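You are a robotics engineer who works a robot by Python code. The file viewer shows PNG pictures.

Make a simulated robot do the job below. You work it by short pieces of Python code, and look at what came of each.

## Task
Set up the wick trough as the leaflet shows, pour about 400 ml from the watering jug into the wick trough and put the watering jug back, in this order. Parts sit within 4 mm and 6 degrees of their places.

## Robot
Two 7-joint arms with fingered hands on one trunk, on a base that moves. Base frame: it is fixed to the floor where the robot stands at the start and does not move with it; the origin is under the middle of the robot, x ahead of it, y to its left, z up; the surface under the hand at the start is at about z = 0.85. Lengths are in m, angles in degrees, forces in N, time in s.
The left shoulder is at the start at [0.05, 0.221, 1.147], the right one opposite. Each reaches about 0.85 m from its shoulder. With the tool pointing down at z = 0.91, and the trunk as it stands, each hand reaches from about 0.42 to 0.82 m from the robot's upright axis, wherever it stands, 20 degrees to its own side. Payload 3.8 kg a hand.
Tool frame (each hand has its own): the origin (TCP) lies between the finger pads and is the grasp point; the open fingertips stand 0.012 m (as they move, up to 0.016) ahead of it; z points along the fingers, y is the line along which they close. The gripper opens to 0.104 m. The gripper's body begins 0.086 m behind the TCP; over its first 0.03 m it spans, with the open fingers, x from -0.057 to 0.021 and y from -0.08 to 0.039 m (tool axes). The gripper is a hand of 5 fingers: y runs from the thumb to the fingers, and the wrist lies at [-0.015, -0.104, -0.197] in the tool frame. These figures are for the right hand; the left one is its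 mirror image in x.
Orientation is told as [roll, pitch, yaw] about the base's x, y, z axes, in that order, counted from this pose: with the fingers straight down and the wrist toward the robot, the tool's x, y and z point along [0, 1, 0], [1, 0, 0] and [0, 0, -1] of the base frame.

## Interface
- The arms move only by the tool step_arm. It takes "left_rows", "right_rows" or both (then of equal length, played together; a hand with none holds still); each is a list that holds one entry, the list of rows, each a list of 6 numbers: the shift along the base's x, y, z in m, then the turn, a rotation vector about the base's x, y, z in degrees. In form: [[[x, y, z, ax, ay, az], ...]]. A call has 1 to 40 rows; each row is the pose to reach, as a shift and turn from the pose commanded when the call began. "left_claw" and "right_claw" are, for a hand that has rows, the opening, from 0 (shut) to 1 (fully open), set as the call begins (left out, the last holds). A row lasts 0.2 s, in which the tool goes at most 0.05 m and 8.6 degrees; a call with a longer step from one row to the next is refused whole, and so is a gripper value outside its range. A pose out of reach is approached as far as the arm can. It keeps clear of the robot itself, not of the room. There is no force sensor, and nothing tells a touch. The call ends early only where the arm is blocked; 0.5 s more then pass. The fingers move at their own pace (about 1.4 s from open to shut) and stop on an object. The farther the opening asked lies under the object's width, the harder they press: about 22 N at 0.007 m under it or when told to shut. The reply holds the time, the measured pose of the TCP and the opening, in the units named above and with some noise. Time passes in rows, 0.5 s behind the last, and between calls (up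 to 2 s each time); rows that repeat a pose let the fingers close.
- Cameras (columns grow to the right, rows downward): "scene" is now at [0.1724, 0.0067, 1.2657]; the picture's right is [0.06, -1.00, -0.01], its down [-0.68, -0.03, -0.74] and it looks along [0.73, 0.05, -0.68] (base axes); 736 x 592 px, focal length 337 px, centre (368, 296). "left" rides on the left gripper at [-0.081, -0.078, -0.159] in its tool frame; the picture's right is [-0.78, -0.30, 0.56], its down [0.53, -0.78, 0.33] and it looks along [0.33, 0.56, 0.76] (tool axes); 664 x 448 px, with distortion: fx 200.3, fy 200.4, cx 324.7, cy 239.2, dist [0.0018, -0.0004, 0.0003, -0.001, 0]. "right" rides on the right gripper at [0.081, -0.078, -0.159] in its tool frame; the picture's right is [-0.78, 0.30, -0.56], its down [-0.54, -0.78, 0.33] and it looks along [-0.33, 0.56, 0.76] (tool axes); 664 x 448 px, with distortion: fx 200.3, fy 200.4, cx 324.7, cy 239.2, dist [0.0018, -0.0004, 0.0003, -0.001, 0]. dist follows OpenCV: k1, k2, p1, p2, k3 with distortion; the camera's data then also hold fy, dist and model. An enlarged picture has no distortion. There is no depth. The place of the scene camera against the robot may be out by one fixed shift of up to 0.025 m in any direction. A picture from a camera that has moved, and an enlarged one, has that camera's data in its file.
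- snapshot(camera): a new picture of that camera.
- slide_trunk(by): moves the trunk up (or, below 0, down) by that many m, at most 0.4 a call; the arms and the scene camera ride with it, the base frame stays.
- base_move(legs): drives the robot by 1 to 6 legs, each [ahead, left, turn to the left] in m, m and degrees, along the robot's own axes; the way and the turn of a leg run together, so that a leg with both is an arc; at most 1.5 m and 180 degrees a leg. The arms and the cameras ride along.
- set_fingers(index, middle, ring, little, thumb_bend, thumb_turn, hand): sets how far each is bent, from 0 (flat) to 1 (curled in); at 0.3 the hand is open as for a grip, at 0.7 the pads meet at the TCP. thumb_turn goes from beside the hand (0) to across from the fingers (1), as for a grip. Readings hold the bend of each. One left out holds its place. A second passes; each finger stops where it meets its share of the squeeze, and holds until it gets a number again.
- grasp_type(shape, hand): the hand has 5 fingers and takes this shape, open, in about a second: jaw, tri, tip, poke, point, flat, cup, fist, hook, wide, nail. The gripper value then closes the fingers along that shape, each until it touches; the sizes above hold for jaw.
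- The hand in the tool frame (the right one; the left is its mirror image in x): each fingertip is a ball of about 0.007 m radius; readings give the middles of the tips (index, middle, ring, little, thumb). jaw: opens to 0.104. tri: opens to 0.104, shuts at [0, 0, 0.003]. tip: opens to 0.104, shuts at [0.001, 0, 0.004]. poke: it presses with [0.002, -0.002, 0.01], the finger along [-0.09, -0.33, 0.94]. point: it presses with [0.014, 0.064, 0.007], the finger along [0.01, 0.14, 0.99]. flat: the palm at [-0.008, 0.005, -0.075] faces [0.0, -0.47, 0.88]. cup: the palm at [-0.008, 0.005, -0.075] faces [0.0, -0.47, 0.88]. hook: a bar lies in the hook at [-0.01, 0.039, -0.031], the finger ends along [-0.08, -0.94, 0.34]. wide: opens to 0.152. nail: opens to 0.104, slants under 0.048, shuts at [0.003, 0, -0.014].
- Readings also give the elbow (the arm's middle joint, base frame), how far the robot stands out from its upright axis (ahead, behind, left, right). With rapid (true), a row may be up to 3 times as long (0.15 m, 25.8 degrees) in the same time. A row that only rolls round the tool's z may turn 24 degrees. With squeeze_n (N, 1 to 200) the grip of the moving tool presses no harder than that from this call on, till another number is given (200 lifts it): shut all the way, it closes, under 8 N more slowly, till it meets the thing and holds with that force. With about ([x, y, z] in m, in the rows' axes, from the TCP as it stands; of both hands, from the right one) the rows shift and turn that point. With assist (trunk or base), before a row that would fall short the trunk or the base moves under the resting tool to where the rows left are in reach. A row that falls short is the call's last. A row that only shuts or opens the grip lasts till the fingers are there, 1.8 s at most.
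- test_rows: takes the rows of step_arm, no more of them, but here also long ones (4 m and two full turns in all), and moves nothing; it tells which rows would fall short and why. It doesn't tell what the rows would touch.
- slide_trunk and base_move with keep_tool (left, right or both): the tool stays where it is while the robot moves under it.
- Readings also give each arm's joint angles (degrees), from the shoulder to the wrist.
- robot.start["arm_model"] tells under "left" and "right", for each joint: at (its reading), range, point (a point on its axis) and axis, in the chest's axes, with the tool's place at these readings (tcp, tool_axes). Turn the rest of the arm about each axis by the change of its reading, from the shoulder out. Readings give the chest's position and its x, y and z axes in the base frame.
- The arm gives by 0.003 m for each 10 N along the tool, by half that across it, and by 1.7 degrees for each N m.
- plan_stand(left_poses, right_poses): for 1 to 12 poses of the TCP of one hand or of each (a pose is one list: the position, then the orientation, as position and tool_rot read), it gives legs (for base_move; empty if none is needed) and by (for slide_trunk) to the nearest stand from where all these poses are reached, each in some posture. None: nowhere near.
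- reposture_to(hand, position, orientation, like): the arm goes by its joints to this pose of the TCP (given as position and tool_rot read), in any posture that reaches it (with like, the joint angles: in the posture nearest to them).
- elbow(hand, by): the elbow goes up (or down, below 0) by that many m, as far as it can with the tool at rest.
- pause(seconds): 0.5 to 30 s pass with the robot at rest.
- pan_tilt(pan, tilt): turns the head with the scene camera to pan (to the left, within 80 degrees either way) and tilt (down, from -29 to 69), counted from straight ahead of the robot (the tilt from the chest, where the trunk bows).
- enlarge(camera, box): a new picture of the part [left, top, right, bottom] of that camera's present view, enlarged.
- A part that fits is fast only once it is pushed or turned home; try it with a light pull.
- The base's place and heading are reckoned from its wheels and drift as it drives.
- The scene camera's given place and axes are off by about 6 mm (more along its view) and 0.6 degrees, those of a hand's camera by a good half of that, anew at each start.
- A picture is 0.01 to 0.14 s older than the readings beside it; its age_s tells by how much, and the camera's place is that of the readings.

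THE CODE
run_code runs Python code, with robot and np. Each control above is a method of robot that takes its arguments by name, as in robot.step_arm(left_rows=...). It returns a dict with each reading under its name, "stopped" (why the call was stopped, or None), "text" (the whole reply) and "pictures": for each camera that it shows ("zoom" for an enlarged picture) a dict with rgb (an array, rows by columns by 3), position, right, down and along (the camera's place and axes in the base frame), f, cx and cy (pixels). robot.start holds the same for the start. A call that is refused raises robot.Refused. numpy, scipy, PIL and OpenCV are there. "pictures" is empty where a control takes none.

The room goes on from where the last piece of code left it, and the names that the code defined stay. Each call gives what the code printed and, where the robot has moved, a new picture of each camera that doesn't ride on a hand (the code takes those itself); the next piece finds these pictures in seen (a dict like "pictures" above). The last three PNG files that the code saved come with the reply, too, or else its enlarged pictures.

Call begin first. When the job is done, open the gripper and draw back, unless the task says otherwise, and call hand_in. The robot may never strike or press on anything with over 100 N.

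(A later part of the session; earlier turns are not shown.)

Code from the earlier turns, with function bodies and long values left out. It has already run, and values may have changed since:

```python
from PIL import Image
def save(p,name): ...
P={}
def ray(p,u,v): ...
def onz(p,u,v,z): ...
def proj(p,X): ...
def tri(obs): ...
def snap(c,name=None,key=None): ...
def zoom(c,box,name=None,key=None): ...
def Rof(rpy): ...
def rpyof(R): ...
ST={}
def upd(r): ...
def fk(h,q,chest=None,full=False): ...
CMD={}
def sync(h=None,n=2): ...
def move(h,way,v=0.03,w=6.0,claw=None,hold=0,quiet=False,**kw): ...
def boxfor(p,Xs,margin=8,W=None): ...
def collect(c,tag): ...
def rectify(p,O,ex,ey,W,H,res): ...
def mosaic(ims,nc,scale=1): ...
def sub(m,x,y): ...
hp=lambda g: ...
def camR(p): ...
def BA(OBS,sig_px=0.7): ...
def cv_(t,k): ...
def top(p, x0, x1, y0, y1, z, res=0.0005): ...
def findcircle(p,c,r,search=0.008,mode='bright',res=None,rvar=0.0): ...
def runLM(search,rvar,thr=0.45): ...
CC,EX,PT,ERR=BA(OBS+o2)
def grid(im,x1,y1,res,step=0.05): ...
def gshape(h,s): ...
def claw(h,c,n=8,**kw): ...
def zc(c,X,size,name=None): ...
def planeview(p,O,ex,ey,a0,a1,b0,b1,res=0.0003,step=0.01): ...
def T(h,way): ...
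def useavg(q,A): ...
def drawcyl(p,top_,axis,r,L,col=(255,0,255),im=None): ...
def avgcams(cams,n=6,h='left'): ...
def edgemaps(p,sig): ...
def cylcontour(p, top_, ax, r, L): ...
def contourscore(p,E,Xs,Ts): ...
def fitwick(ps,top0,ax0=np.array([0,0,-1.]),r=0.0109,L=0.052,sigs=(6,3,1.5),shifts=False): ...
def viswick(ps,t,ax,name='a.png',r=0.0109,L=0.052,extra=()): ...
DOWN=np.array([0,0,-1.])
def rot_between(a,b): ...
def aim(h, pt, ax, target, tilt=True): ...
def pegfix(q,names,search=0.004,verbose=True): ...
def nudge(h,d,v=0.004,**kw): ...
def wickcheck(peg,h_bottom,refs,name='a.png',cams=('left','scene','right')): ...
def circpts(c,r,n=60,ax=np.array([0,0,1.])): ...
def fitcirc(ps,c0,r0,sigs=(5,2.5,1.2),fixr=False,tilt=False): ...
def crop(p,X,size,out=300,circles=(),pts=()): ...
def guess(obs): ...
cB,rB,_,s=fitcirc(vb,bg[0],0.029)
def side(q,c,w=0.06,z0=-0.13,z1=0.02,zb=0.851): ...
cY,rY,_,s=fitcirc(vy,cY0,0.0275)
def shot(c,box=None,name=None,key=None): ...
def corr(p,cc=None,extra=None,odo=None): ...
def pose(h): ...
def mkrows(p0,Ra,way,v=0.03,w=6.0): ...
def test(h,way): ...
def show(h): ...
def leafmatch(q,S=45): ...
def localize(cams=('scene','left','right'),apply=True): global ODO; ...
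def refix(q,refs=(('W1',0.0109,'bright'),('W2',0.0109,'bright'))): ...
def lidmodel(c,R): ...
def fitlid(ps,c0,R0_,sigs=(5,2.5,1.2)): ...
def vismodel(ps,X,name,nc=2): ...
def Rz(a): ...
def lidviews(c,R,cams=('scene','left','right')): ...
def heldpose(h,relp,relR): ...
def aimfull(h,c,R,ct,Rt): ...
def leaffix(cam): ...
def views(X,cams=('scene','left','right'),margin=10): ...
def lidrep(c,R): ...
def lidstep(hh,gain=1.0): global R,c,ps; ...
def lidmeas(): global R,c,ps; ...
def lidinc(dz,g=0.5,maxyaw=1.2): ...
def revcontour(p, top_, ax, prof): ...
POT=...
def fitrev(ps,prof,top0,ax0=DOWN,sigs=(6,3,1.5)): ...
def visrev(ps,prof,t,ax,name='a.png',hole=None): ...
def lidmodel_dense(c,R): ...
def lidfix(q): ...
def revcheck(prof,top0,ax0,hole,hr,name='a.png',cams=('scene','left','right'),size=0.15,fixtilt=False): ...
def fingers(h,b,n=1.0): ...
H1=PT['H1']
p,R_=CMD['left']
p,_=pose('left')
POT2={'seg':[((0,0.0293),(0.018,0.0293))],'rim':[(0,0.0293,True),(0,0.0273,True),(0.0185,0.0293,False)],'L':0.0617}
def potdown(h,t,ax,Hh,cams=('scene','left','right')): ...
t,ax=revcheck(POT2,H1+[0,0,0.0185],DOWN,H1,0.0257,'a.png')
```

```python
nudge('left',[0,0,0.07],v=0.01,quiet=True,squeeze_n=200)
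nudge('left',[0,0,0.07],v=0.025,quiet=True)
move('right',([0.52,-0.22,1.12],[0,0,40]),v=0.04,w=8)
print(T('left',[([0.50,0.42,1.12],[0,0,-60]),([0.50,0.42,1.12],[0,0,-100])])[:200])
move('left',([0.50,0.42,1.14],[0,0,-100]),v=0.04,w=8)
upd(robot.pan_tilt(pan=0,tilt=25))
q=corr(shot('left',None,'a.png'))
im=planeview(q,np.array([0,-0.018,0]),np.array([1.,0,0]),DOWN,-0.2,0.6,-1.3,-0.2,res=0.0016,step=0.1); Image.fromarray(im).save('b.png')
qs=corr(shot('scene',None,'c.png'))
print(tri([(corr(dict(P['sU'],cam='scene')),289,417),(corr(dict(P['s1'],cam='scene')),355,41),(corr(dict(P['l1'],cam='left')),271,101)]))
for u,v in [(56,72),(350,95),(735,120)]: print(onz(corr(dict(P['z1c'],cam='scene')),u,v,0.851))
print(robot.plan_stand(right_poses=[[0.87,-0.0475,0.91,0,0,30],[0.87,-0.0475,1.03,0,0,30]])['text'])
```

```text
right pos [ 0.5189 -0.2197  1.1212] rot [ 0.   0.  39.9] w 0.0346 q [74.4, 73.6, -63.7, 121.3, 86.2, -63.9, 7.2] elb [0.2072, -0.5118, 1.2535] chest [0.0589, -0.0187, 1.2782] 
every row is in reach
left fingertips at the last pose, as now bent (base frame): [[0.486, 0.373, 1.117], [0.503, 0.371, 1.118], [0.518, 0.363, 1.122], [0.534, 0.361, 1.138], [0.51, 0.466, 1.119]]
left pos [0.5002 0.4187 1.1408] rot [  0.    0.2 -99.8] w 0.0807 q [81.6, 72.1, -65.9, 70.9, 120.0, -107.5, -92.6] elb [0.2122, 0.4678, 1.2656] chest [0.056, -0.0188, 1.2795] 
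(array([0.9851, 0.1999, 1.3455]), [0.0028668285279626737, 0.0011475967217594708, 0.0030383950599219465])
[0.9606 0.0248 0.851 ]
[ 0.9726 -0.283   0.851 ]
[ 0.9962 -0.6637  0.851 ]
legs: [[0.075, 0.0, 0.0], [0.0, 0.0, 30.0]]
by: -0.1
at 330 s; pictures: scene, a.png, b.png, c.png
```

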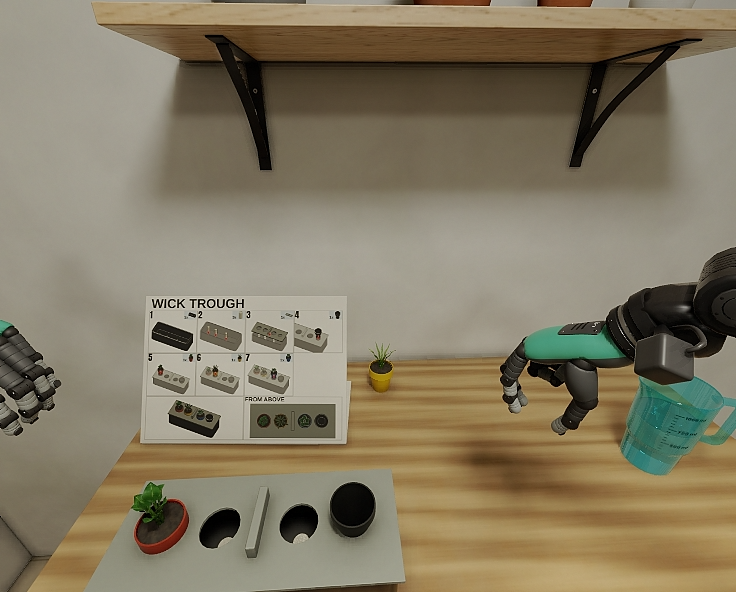

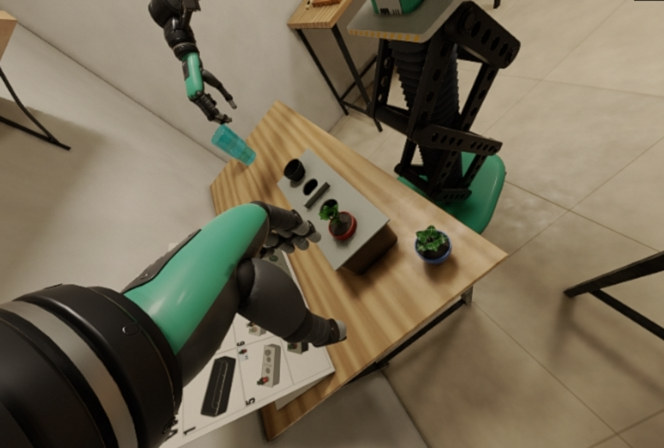

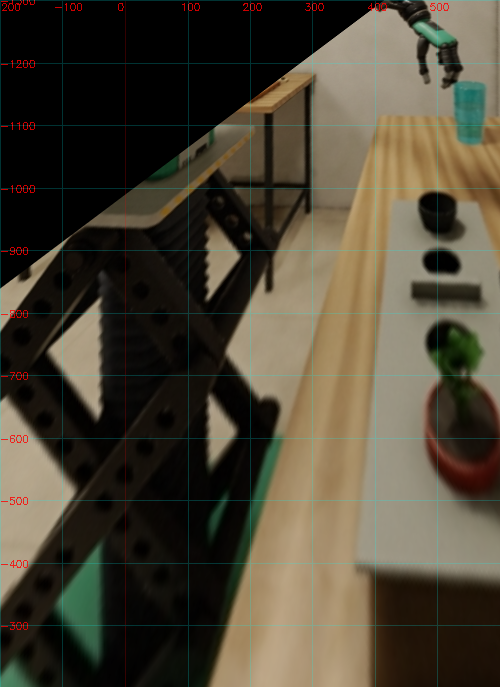

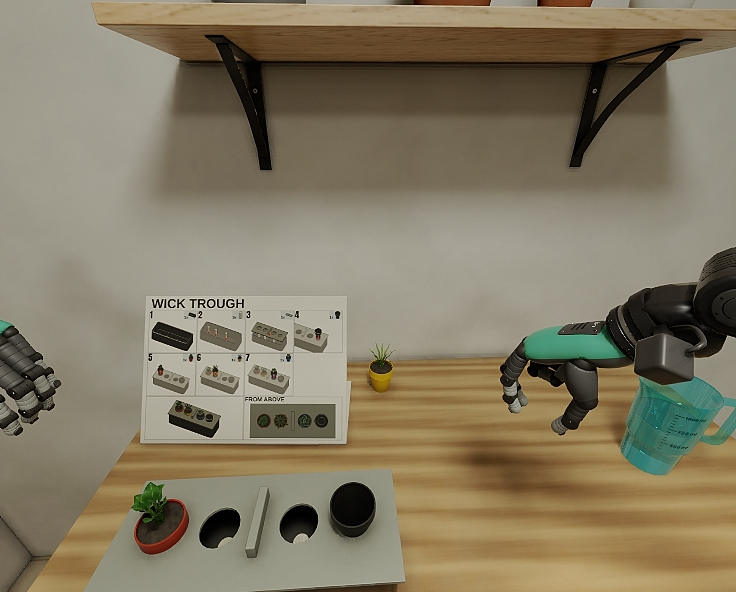

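```python
move('left',([0.52,0.30,1.24],[0,0,-50]),v=0.04,w=8)
move('right',([0.53,-0.28,1.24],[0,0,15]),v=0.04,w=8)
upd(robot.step_arm(right_rows=[[[0,0,0,0,0,0]]*6],right_claw=0.78,squeeze_n=200))
upd(robot.set_fingers(hand='right',ring=0.38,little=0.38))
r=upd(robot.base_move(legs=[[0.0,0.0,25]])); print(r['stopped'],ST['robot x, y, heading'])
r=upd(robot.slide_trunk(by=-0.12)); print(r['stopped']); sync(n=1); show('left'); show('right'); print(ST['right_bend'],ST['chest axes'])
upd(robot.pan_tilt(pan=-10,tilt=25))
localize(); localize(apply=False)
print(T('right',[([0.75,-0.08,1.08],[0,0,30]),([cY[0],cY[1],1.03],[0,0,30]),([cY[0],cY[1],0.908],[0,0,30])])[:300])
```

```text
left pos [0.5203 0.298  1.2403] rot [ -0.1  -0.1 -49.9] w 0.0807 q [88.0, 77.5, -59.3, 101.2, 110.0, -82.4, -22.7] elb [0.1864, 0.4805, 1.2887] chest [0.0563, -0.0188, 1.2795] 
right pos [ 0.53   -0.28    1.2426] rot [ 0.1 -0.2 14.7] w 0.0346 q [88.2, 73.0, -57.7, 116.2, 84.4, -83.5, 27.9] elb [0.2085, -0.5125, 1.2877] chest [0.0564, -0.0188, 1.2797] 
None [0.0805, -0.0208, 24.6]
None
left pos [0.3499 0.4518 1.1202] rot [  0.2  -0.2 -25.6] w 0.0807 q [63.5, 76.0, -22.5, 107.1, 105.7, -89.7, -18.8] elb [-0.0077, 0.4921, 1.1284] chest [0.0875, -0.0149, 1.1583] 
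right pos [ 0.5986 -0.0687  1.1211] rot [ 0.2 -0.3 39.2] w 0.0816 q [70.5, 69.2, -28.0, 121.5, 80.9, -93.7, 28.8] elb [0.4319, -0.3966, 1.1237] chest [0.0875, -0.0149, 1.1583] 
[0.39, 0.39, 0.38, 0.42, 0.4, 0.99] [[0.9021, 0.4101, -0.1345], [-0.4139, 0.9103, 0.0], [0.1224, 0.0557, 0.9909]]
scene 56; left 58; right 58; loc dx,dy mm [-0.9267  1.716 ] dth 0.54 med res 0.11 nuis [ 0.4 -1.1  0.2 -0.  -0.1 -1.9 -0.5  0.7 -0.4 -0.2  1.3  1.   0.1  0.3  0.  -0.7  0.1 -0.2]
scene 56; left 58; right 58; loc dx,dy mm [-0.0125 -0.0958] dth 0.01 med res 0.1 nuis [ 0.3 -1.2  0.2  0.1 -0.2 -1.8 -0.5  0.8 -0.3 -0.2  1.3  1.1  0.2  0.3  0.1 -0.5  0.2 -0.2]
every row is in reach
right fingertips at the last pose, as now bent (base frame): [[0.905, -0.024, 0.905], [0.913, -0.039, 0.905], [0.924, -0.056, 0.909], [0.933, -0.068, 0.924], [0.825, -0.08, 0.906]]
at 342 s; pictures: scene, 1355_zoom.png, 1357_zoom.png, 1359_zoom.png
```

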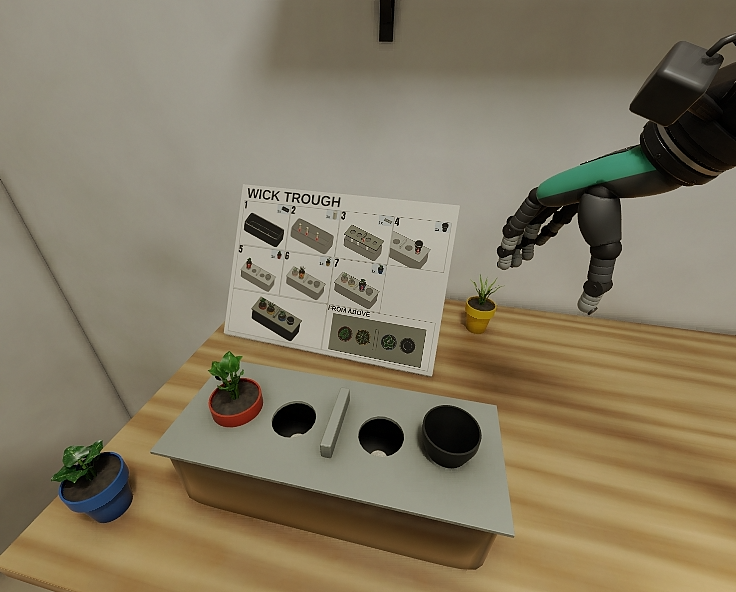

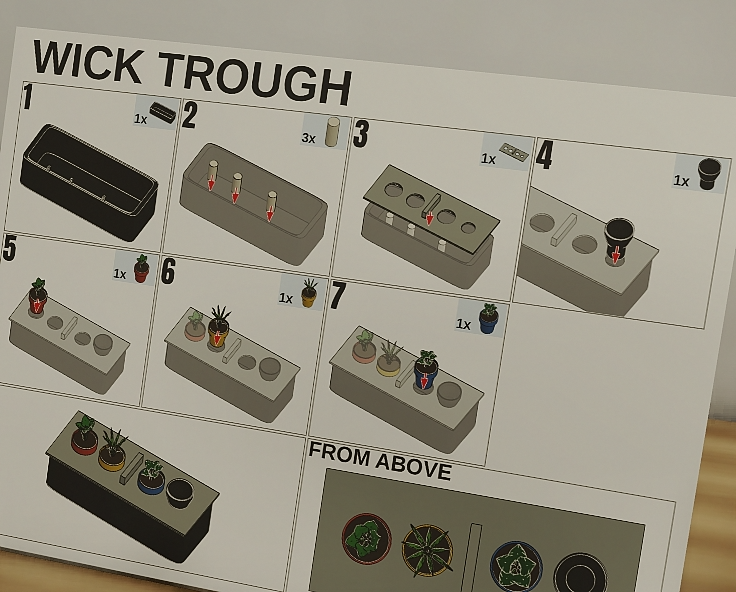

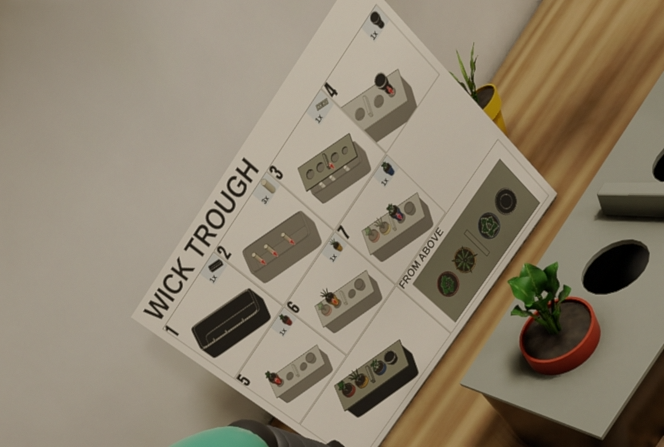

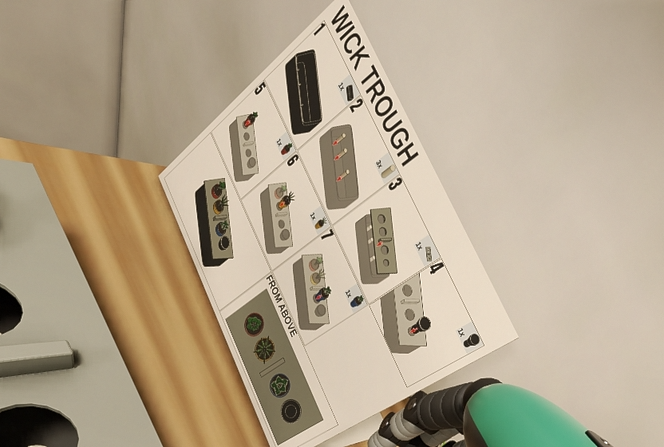

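```python
move('right',[([0.78,-0.11,1.07],[0,0,30]),([cY[0],cY[1]-0.01,1.02],[0,0,30]),([cY[0],cY[1],1.0],[0,0,30])],v=0.025,hold=1)
upd(robot.pan_tilt(pan=-25,tilt=22))
qR=zc('right',cY+[0,0,0.03],0.25,'a.png'); zc('scene',cY+[0,0,0.12],0.4,'b.png')
X,r_,s,vis=findcircle(zc('right',cY,0.12),cY,0.0293,0.006,'yellow'); print(X,s,X-pose('right')[0]);Image.fromarray(vis).save('c.png')
```

```text
right pos [ 0.8689 -0.0486  0.9998] rot [-0.1  0.  30.4] w 0.0816 q [80.0, 37.9, -41.3, 55.0, 55.5, -73.4, -0.7] elb [0.4991, -0.2506, 1.1016] chest [0.0875, -0.0151, 1.1583] 
[ 0.8697 -0.0466  0.9127] 0.5995754599571228 [ 0.0008  0.002  -0.0871]
at 347 s; pictures: scene, a.png, b.png, c.png
```

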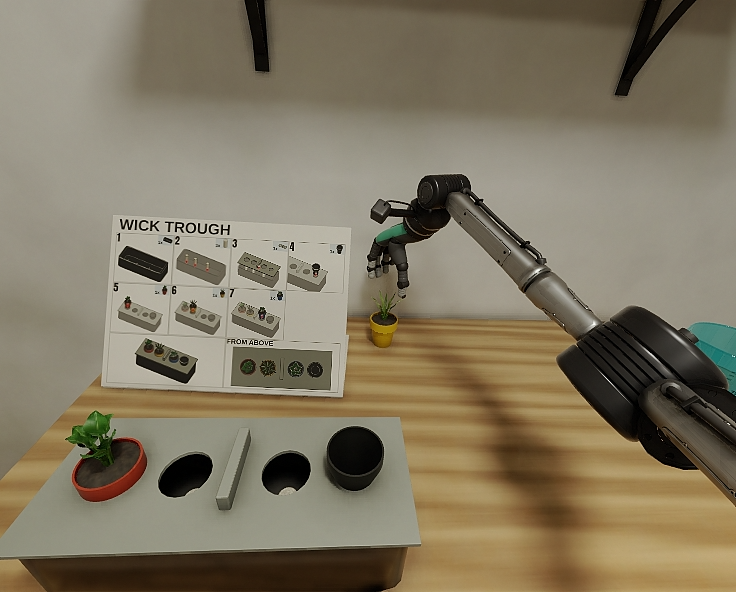

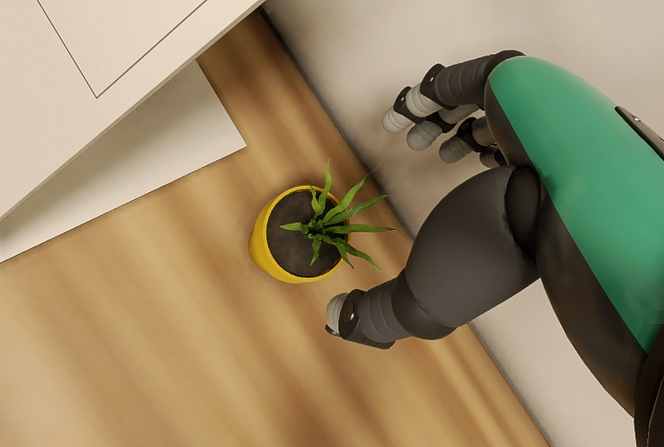

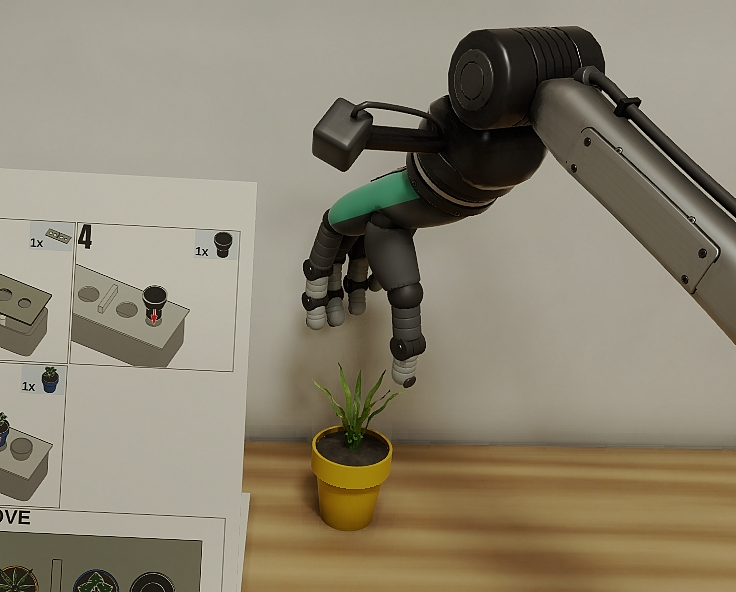

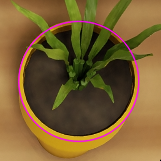

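```python
nudge('right',[0.0006,0.0012,-0.06],v=0.01,hold=1)
X,r_,s,vis=findcircle(zc('right',cY,0.12),cY,0.0293,0.006,'yellow'); d=X-pose('right')[0]; print(X,s,d)
d=np.clip(d,-0.002,0.002)*0.6
nudge('right',[d[0],d[1],0.9112-CMD['right'][0][2]],v=0.007,hold=1,squeeze_n=18)
zc('right',cY+[0,0,0.01],0.16,'a.png'); zc('scene',cY+[0,0,0.03],0.2,'b.png')
```

```text
right pos [ 0.8697 -0.0485  0.9404] rot [-0.1  0.  30.3] w 0.0816 q [73.6, 37.8, -41.0, 55.2, 54.9, -67.3, -0.9] elb [0.4926, -0.2543, 1.0766] chest [0.0876, -0.0149, 1.1583] 
[ 0.8709 -0.049   0.9127] 0.37283483147621155 [ 0.0012 -0.0004 -0.0277]
right pos [ 0.8711 -0.0476  0.9124] rot [-0.1  0.  30.3] w 0.0816 q [71.9, 37.9, -43.3, 53.9, 56.2, -63.3, -1.0] elb [0.4883, -0.2584, 1.066] chest [0.0875, -0.0149, 1.1587]
at 350 s; pictures: scene, a.png, b.png
```

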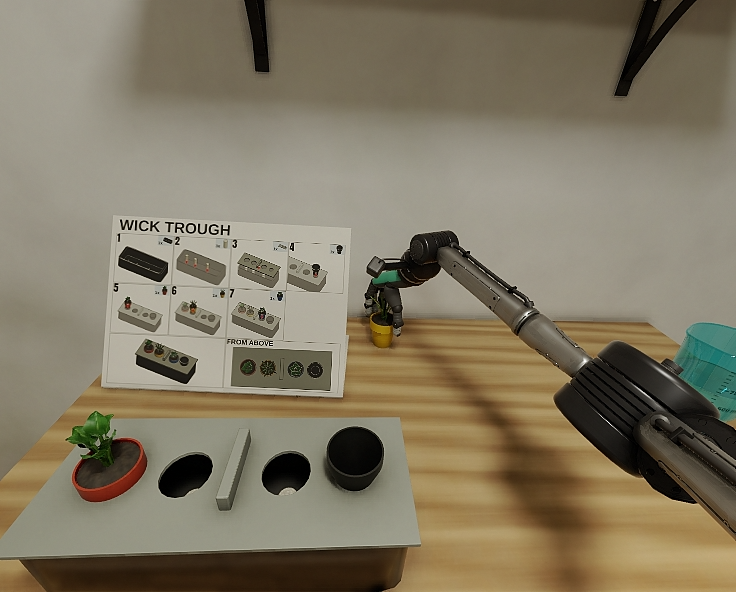

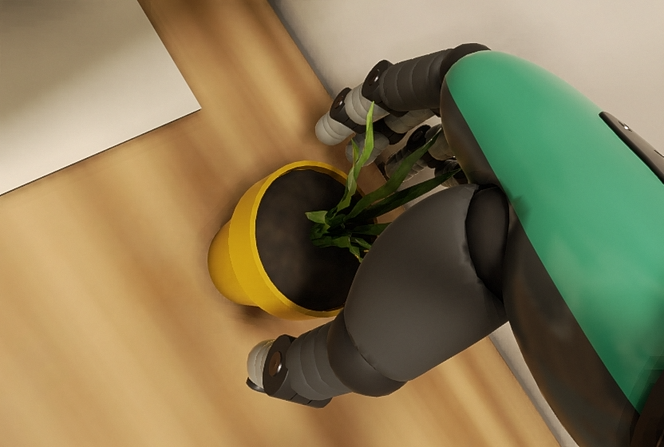

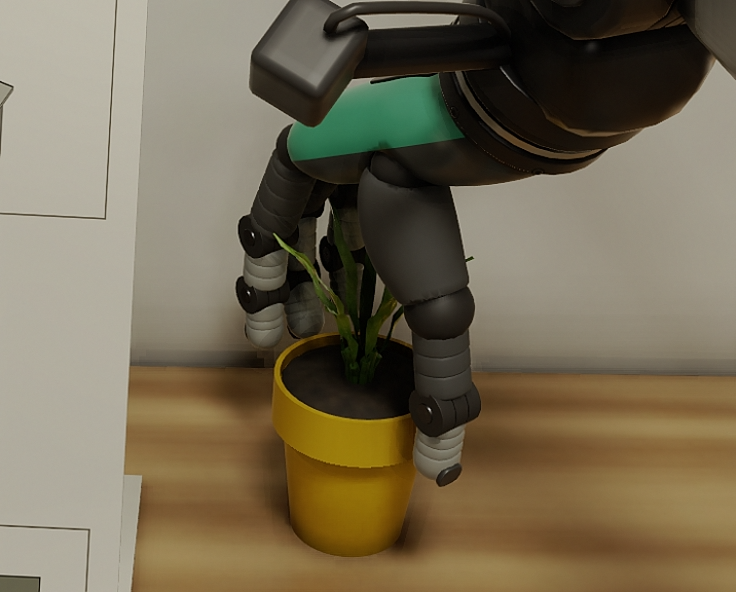

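```python
fingers('right',0.45,0)
fingers('right',0.62)
nudge('right',[0,0,0.02],v=0.005,hold=1)
print(ST['right_width'],ST['right_fingertips'])
zc('right',cY+[0,0,0.02],0.16,'a.png'); zc('scene',cY+[0,0,0.03],0.2,'b.png')
H2=PT['H2']
print(T('right',[([0.87,-0.06,1.0],[0,0,30]),([0.74,-0.09,1.09],[0,0,30]),([0.6,0.03,1.11],[0,0,20]),([H2[0],H2[1],1.11],[0,0,10]),([H2[0],H2[1],0.97],[0,0,10])])[:400])
```

```text
right w 0.0655 [0.45, 0.45, 0.38, 0.38, 0.46, 0.98] [[0.0056, 0.04, 0.0046], [-0.0111, 0.0406, 0.0039], [-0.0274, 0.0489, 0.0007], [-0.0432, 0.0497, -0.0155], [0.0022, -0.0418, 0.0034]]
right w 0.0524 [0.46, 0.46, 0.38, 0.38, 0.61, 1.0] [[0.0081, 0.0368, 0.0056], [-0.0128, 0.0366, 0.0068], [-0.0274, 0.0489, 0.0007], [-0.0432, 0.0497, -0.0155], [0.0013, -0.0306, 0.0051]]
right pos [ 0.872  -0.0475  0.9315] rot [-0.1  0.  30.3] w 0.0524 q [73.7, 38.0, -43.0, 54.4, 56.1, -65.6, -0.8] elb [0.491, -0.2557, 1.0716] chest [0.0876, -0.0149, 1.1587] 
0.0524 [[0.0081, 0.0368, 0.0056], [-0.0131, 0.0366, 0.0068], [-0.0274, 0.0489, 0.0007], [-0.0432, 0.0497, -0.0155], [0.0014, -0.0287, 0.0047]]
every row is in reach
right fingertips at the last pose, as now bent (base frame): [[0.519, 0.192, 0.965], [0.522, 0.171, 0.963], [0.536, 0.158, 0.97], [0.54, 0.144, 0.985], [0.455, 0.174, 0.965]]
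at 354 s; pictures: scene, a.png, b.png
```

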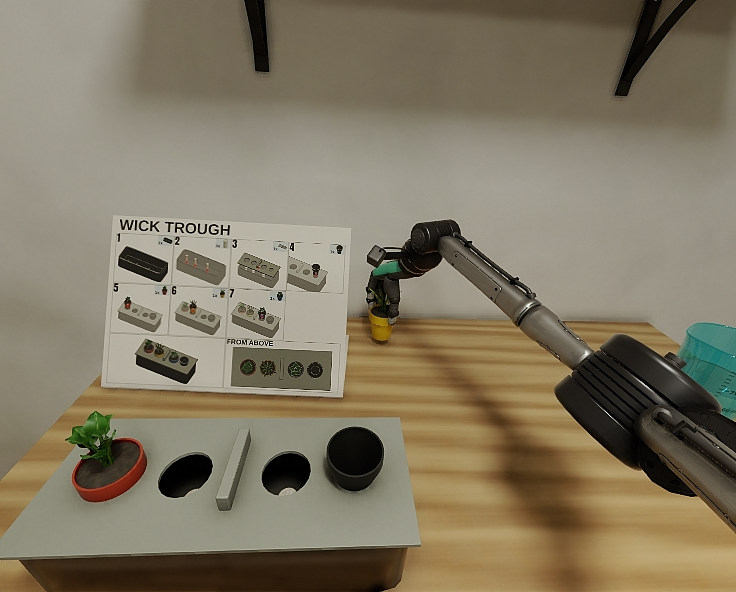

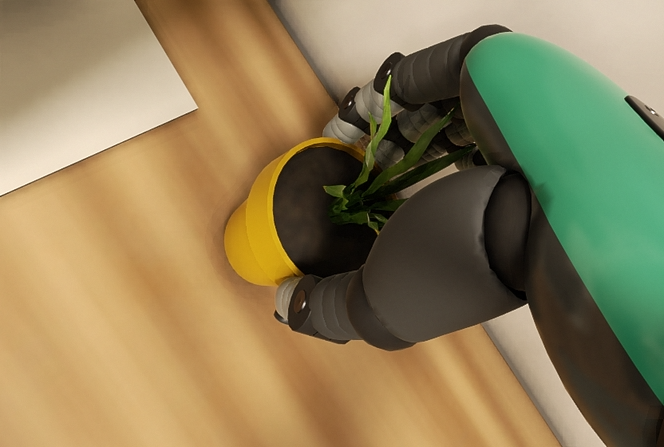

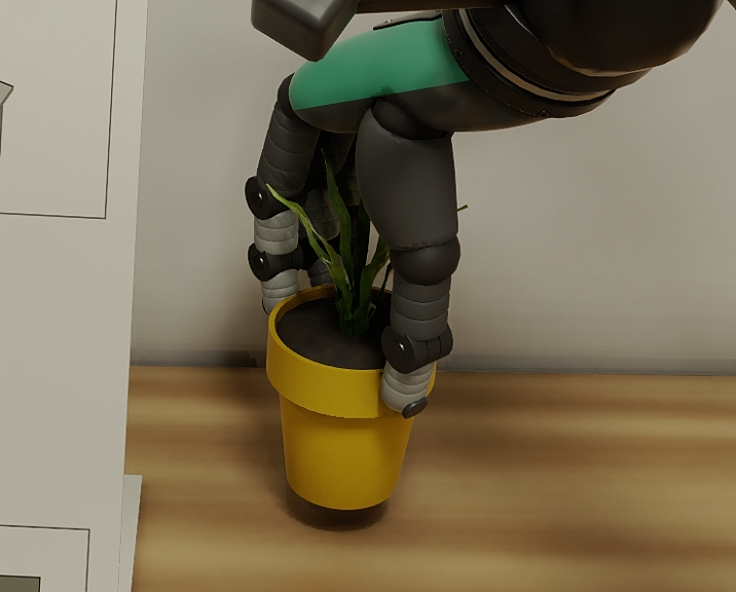

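```python
move('right',[([0.865,-0.06,0.99],[0,0,30]),([0.70,-0.10,1.08],[0,0,30]),([0.62,-0.08,1.09],[0,0,25])],v=0.018,w=4)
r=upd(robot.slide_trunk(by=0.12,keep_tool='both')); print(r['stopped']); sync(n=1)
move('left',([0.53,0.43,1.09],[0,0,-65]),v=0.04,w=8)
move('right',[([H2[0]+0.02,H2[1]-0.03,1.09],[0,0,12]),([H2[0]-0.003,H2[1],1.07],[0,0,10]),([H2[0]-0.003,H2[1],1.04],[0,0,10])],v=0.018,w=4,hold=1)
print(ST['right_width'],ST['right_fingertips'])
upd(robot.pan_tilt(pan=0,tilt=42))
p,_=pose('right')
t,ax=revcheck(POT,p+[0.003,0.0,0.001],DOWN,H2,0.0257,'a.png')
```

```text
right pos [ 0.6197 -0.0809  1.0894] rot [-0.1 -0.1 25.3] w 0.0523 q [64.2, 70.5, -27.9, 123.6, 70.8, -94.2, 40.5] elb [0.4224, -0.4021, 1.1144] chest [0.0852, -0.0154, 1.1587] 
None
left pos [0.5296 0.4316 1.0922] rot [ -0.1  -0.2 -65. ] w 0.0807 q [78.2, 25.0, -45.1, 38.8, 88.5, -97.7, -78.8] elb [0.2104, 0.397, 1.2365] chest [0.0589, -0.028, 1.2801] 
right pos [0.4804 0.1816 1.0404] rot [-0.2  0.1  9.9] w 0.0522 q [60.3, 16.6, -67.3, 108.6, 24.7, -109.7, 82.6] elb [0.4388, -0.1591, 1.1367] chest [0.0591, -0.0289, 1.2797] 
0.0522 [[0.0081, 0.0368, 0.0056], [-0.0131, 0.0366, 0.0068], [-0.0274, 0.0489, 0.0007], [-0.0432, 0.0497, -0.0155], [0.0001, -0.0288, 0.0051]]
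scene [ 1.1 -2.5] left [-0.9  0.8] right [-0.6  1.6] 
top-hole [ 1.4  1.4 84.6] bottom-hole [ 1.   0.6 22.9] tilt [-0.4 -0.7] 3.19
at 369 s; pictures: scene, a.png
```

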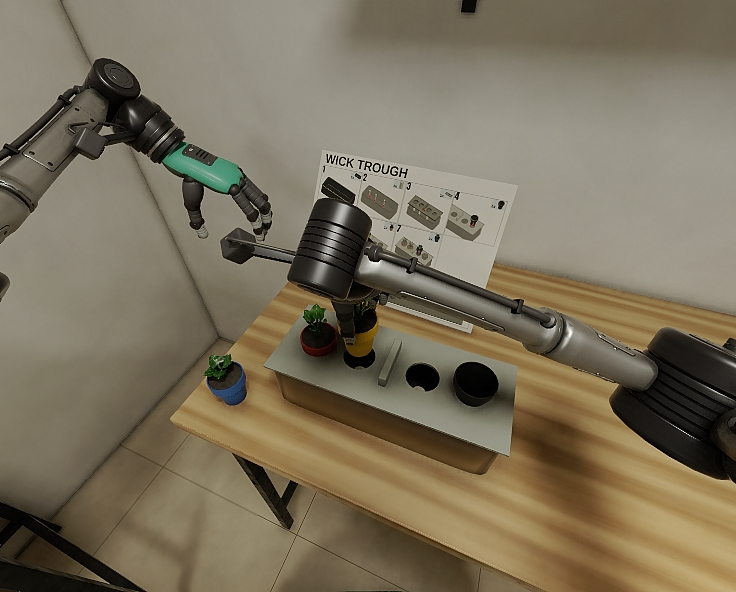

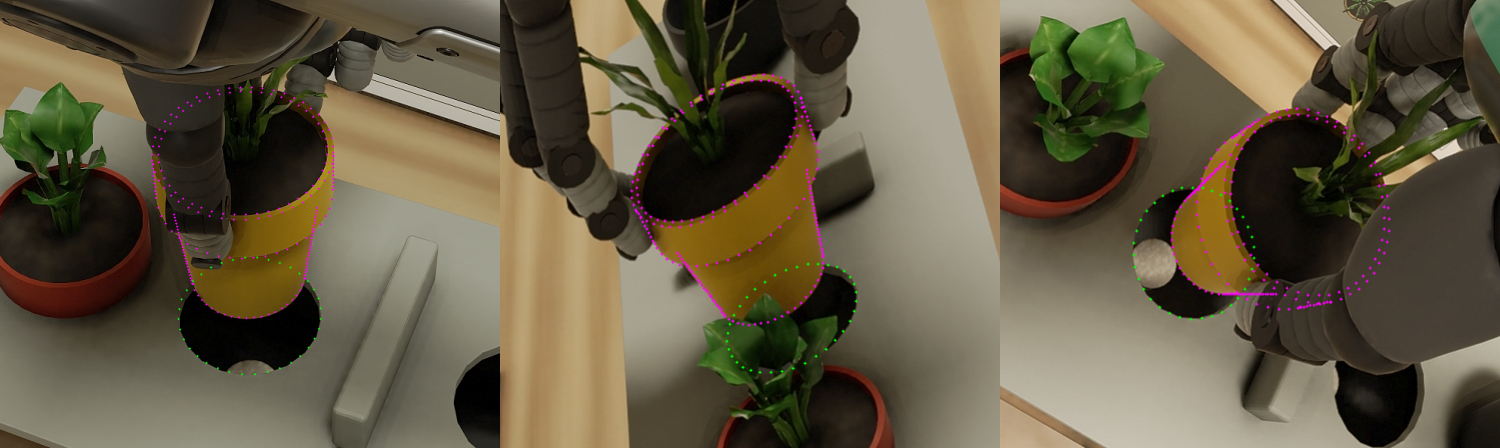

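```python
t,ax=potdown('right',t,ax,H2)
d=t-H2
if np.linalg.norm(d[:2])<0.0015 and abs(d[2]-0.0225)<0.002:
    nudge('right',[-d[0]*0.7,-d[1]*0.7,-(d[2]-0.0176)],v=0.0015,hold=1,quiet=True)
    t,ax=revcheck(POT2,H2+[0,0,0.0185],DOWN,H2,0.0257,'b.png'); print('lag',(pose('right')[0]-CMD['right'][0])[2])
    if (t-H2)[2]<0.0198:
        fingers('right',0.39,1.0)
        t,ax=revcheck(POT2,H2+[0,0,0.0185],DOWN,H2,0.0257,'a.png')
show('right')
```

```text
scene [ 1.2 -2.6] left [-0.8  0.9] right [0.1 0. ] 
top-hole [ 0.2 -0.1 45.2] bottom-hole [  0.6  -0.3 -16.5] tilt [ 0.4 -0.2] 2.76
scene [ 1.2 -2.5] left [-0.7  0.9] right [-0.4  2.8] 
top-hole [ 0.1  0.5 22.3] bottom-hole [ -0.    0.4 -39.4] tilt [-0.1 -0.1] 2.54
scene [ 3.5 -1.6] left [-0.8  0.7] right [-0.5  1.7] 
top-hole [ 0.7 -0.  18.9] bottom-hole [  0.   -0.9 -42.8] tilt [-0.6 -0.8] 2.22
lag 0.00021515492489976307
right w 0.0804 [0.39, 0.39, 0.38, 0.38, 0.4, 1.0] [[0.0058, 0.0473, 0.0041], [-0.011, 0.048, 0.0038], [-0.0274, 0.0489, 0.0007], [-0.0432, 0.0497, -0.0155], [-0.0054, -0.0462, 0.0017]]
scene [ 3.4 -1.7] left [-0.7  0.8] right [-0.6  1.6] 
top-hole [ 0.8 -0.5 18.3] bottom-hole [ -1.6  -0.7 -43.3] tilt [-2.3 -0.2] 2.4
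right pos [0.4787 0.1793 0.973 ] rot [ 0.6 -0.2  9.8] w 0.0804 q [55.0, 18.8, -72.6, 106.6, 19.2, -101.7, 85.8] elb [0.4287, -0.1776, 1.1176] chest [0.0594, -0.0276, 1.2807]
at 376 s; pictures: scene, b.png, a.png
```

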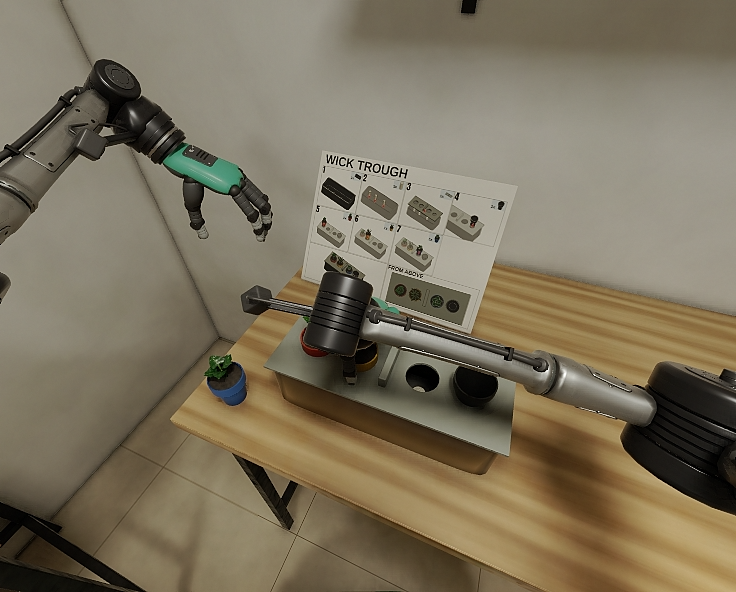

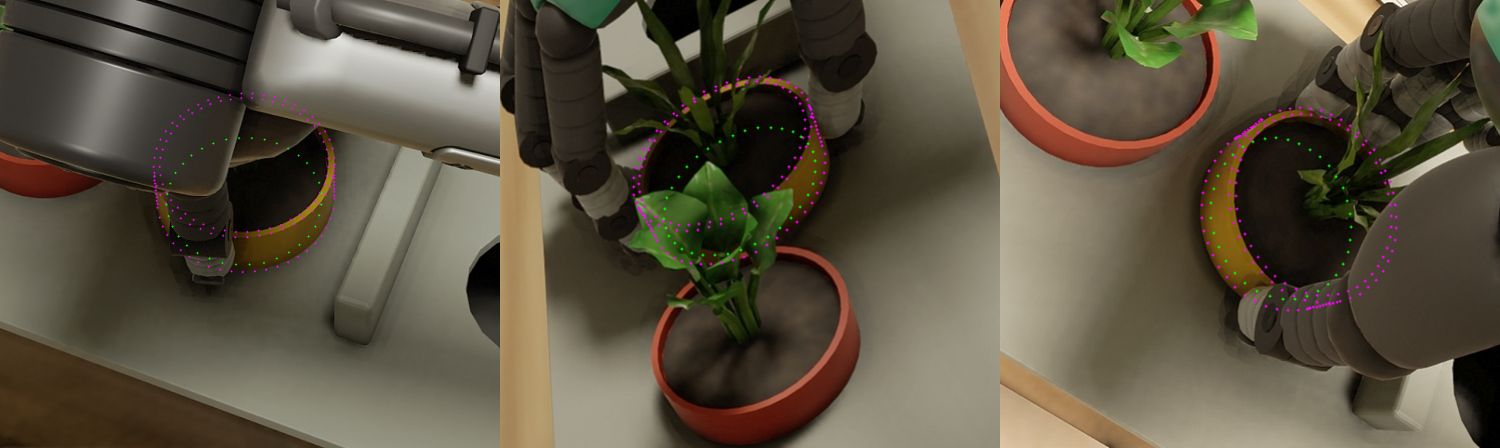

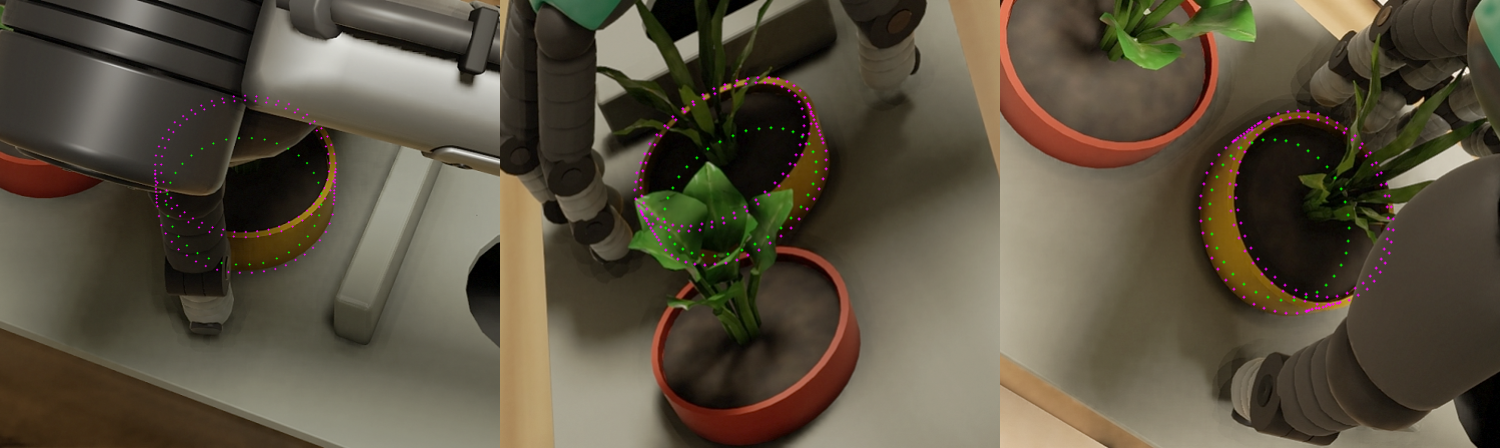

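```python
nudge('right',[0,0,0.08],v=0.01,quiet=True,squeeze_n=200)
p,R_=CMD['right']
move('right',[(p+[0.02,-0.03,0.05],R_),([0.56,-0.16,1.12],[0,0,55])],v=0.035,w=8)
upd(robot.pause(seconds=0.5))
t,ax=revcheck(POT2,H2+[0,0,0.0185],DOWN,H2,0.0257,'a.png')
H3=PT['H3']
for yg,yp in [(0,0),(-20,-15),(20,-10)]:
    print(yg,T('left',[([0.42,0.40,1.1],[0,0,yg]),([cB[0],cB[1],1.02],[0,0,yg]),([cB[0],cB[1],0.91],[0,0,yg]),([cB[0],cB[1],1.05],[0,0,yg]),([0.44,0.36,1.13],[0,0,yp]),([0.49,0.2,1.13],[0,0,yp]),([H3[0],H3[1],1.12],[0,0,yp]),([H3[0],H3[1],0.97],[0,0,yp])])[:300])
```

```text
right pos [ 0.5613 -0.158   1.1211] rot [ 0.   0.2 54.8] w 0.0804 q [52.1, 106.1, -47.6, 127.8, 103.9, -50.1, -5.8] elb [0.277, -0.4876, 1.3316] chest [0.0599, -0.027, 1.2794] 
scene [ 1.2 -2.7] left [-0.9 -1.5] right [1.1 0.5] 
top-hole [-0.7 -1.3 18.6] bottom-hole [ -0.7  -1.3 -43.1] tilt [-0.  0.] 5.0
0 every row is in reach
left fingertips at the last pose, as now bent (base frame): [[0.536, 0.067, 0.964], [0.536, 0.084, 0.965], [0.542, 0.1, 0.969], [0.541, 0.116, 0.985], [0.441, 0.076, 0.967]]
-20 every row is in reach
left fingertips at the last pose, as now bent (base frame): [[0.533, 0.055, 0.964], [0.537, 0.071, 0.965], [0.547, 0.085, 0.969], [0.55, 0.101, 0.985], [0.444, 0.088, 0.967]]
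20 every row is in reach
left fingertips at the last pose, as now bent (base frame): [[0.534, 0.059, 0.964], [0.537, 0.075, 0.965], [0.545, 0.09, 0.969], [0.547, 0.106, 0.985], [0.442, 0.084, 0.967]]
at 381 s; pictures: scene, a.png
```

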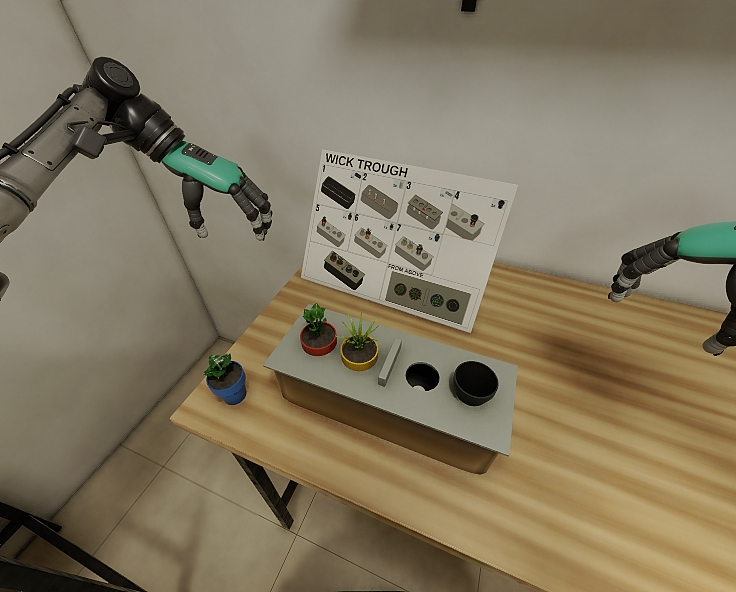

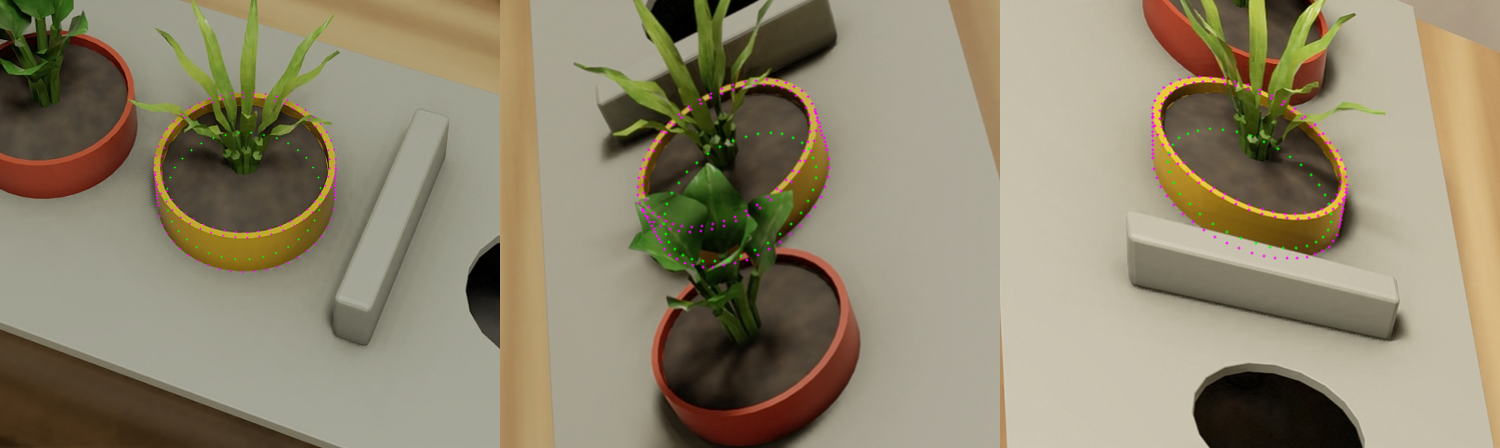

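```python
print(ST['left_bend'],ST['left_fingertips'])
move('left',[([0.42,0.41,1.08],[0,0,-10]),([cB[0],cB[1],1.02],[0,0,0])],v=0.035,w=8)
move('left',([cB[0],cB[1],0.99],[0,0,0]),v=0.012,hold=1,quiet=True)
X,r_,s,vis=findcircle(zc('left',cB,0.12),cB,0.0293,0.008,'blue'); d=X-pose('left')[0]; print(X,s,d)
d=np.clip(d,-0.004,0.004)*0.8
nudge('left',[d[0],d[1],-0.045],v=0.01,hold=1)
X,r_,s,vis=findcircle(zc('left',cB,0.12),cB,0.0293,0.006,'blue'); d=X-pose('left')[0]; print(X,s,d)
zc('left',cB+[0,0,0.01],0.18,'a.png'); upd(robot.pan_tilt(pan=25,tilt=48)); zc('scene',cB+[0,0,0.03],0.2,'b.png');Image.fromarray(vis).save('c.png')
```

```text
[0.39, 0.39, 0.36, 0.36, 0.4, 0.99] [[-0.006, 0.0468, 0.0048], [0.0109, 0.0466, 0.0039], [0.0272, 0.0525, 0.0001], [0.0431, 0.0507, -0.0156], [0.0027, -0.0473, 0.0029]]
left pos [0.3805 0.3817 1.021 ] rot [ 0.  0. -0.] w 0.0807 q [35.2, 73.3, -39.7, 122.9, 63.3, -58.2, 20.7] elb [-0.0425, 0.4681, 1.2087] chest [0.0583, -0.0286, 1.2809] 
[0.3811 0.3815 0.9128] 0.6755681037902832 [-0.0003 -0.0002 -0.0785]
left pos [0.3806 0.3807 0.9465] rot [ 0.  0. -0.] w 0.0807 q [28.6, 69.8, -44.1, 118.2, 54.3, -50.1, 21.0] elb [-0.0403, 0.4637, 1.1838] chest [0.0581, -0.0287, 1.2809] 
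[0.3804 0.3813 0.9128] 0.5702552795410156 [-0.0002  0.0005 -0.0337]
at 389 s; pictures: scene, a.png, b.png, c.png
```

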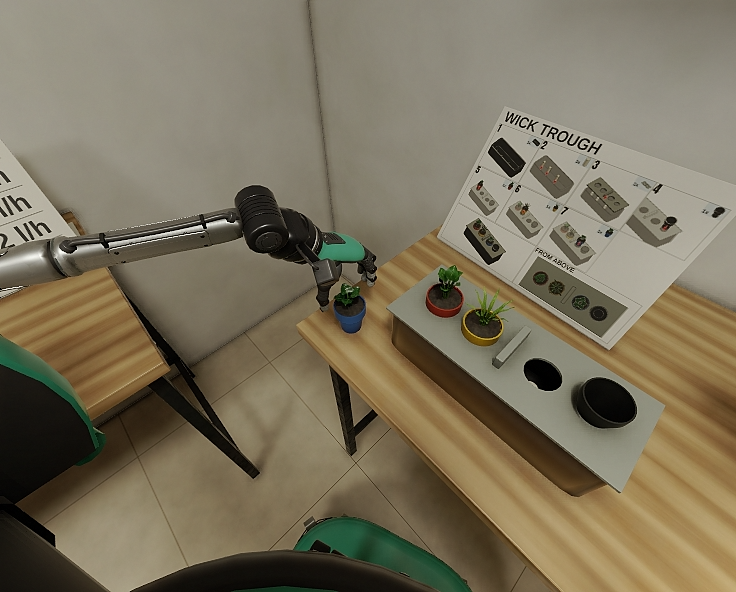

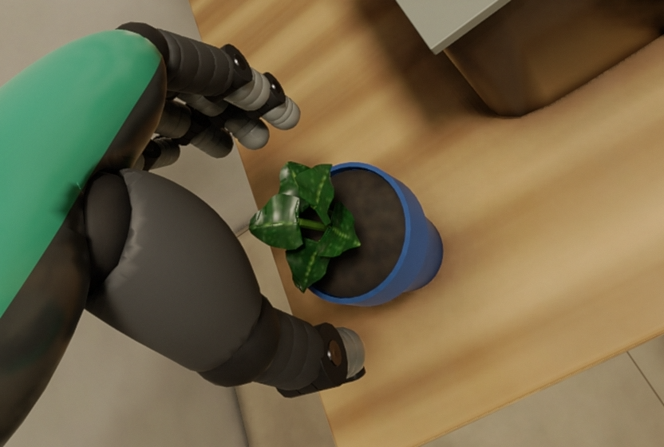

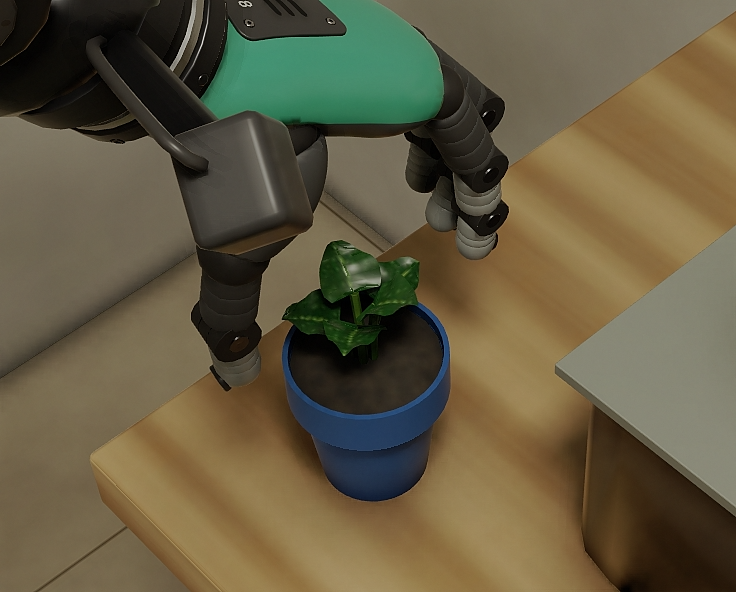

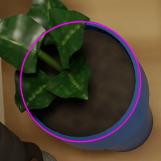

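```python
nudge('left',[-0.001,0.0,0.9105-CMD['left'][0][2]],v=0.007,squeeze_n=18)
fingers('left',0.45,0)
fingers('left',0.62)
nudge('left',[0,0,0.02],v=0.005,hold=1)
print(ST['left_width'],ST['left_fingertips'])
zc('left',cB+[0,0,0.02],0.16,'a.png'); zc('scene',cB+[0,0,0.03],0.2,'b.png')
```

```text
left pos [0.3803 0.3805 0.9131] rot [-0.1  0.  -0. ] w 0.0807 q [26.0, 67.6, -45.8, 115.0, 50.6, -46.6, 20.8] elb [-0.0398, 0.459, 1.1707] chest [0.0581, -0.0287, 1.2809] 
left w 0.0662 [0.44, 0.45, 0.36, 0.36, 0.45, 1.0] [[-0.0058, 0.0399, 0.0054], [0.0114, 0.0404, 0.0035], [0.0272, 0.0525, 0.0001], [0.0431, 0.0507, -0.0156], [0.001, -0.0417, 0.0031]]
left w 0.0531 [0.46, 0.48, 0.36, 0.36, 0.37, 0.99] [[-0.0082, 0.0373, 0.0049], [0.0119, 0.0345, 0.0066], [0.0272, 0.0525, 0.0001], [0.0431, 0.0507, -0.0156], [-0.0019, -0.0303, 0.0065]]
left pos [0.3816 0.3817 0.9327] rot [ 0.   0.1 -0.1] w 0.0531 q [27.2, 69.0, -44.6, 117.0, 52.6, -48.6, 21.0] elb [-0.0443, 0.4595, 1.1772] chest [0.0582, -0.0286, 1.2809] 
0.0531 [[-0.0082, 0.0373, 0.0049], [0.0119, 0.0345, 0.0066], [0.0272, 0.0525, 0.0001], [0.0431, 0.0507, -0.0156], [-0.0019, -0.0303, 0.0065]]
at 394 s; pictures: scene, a.png, b.png
```

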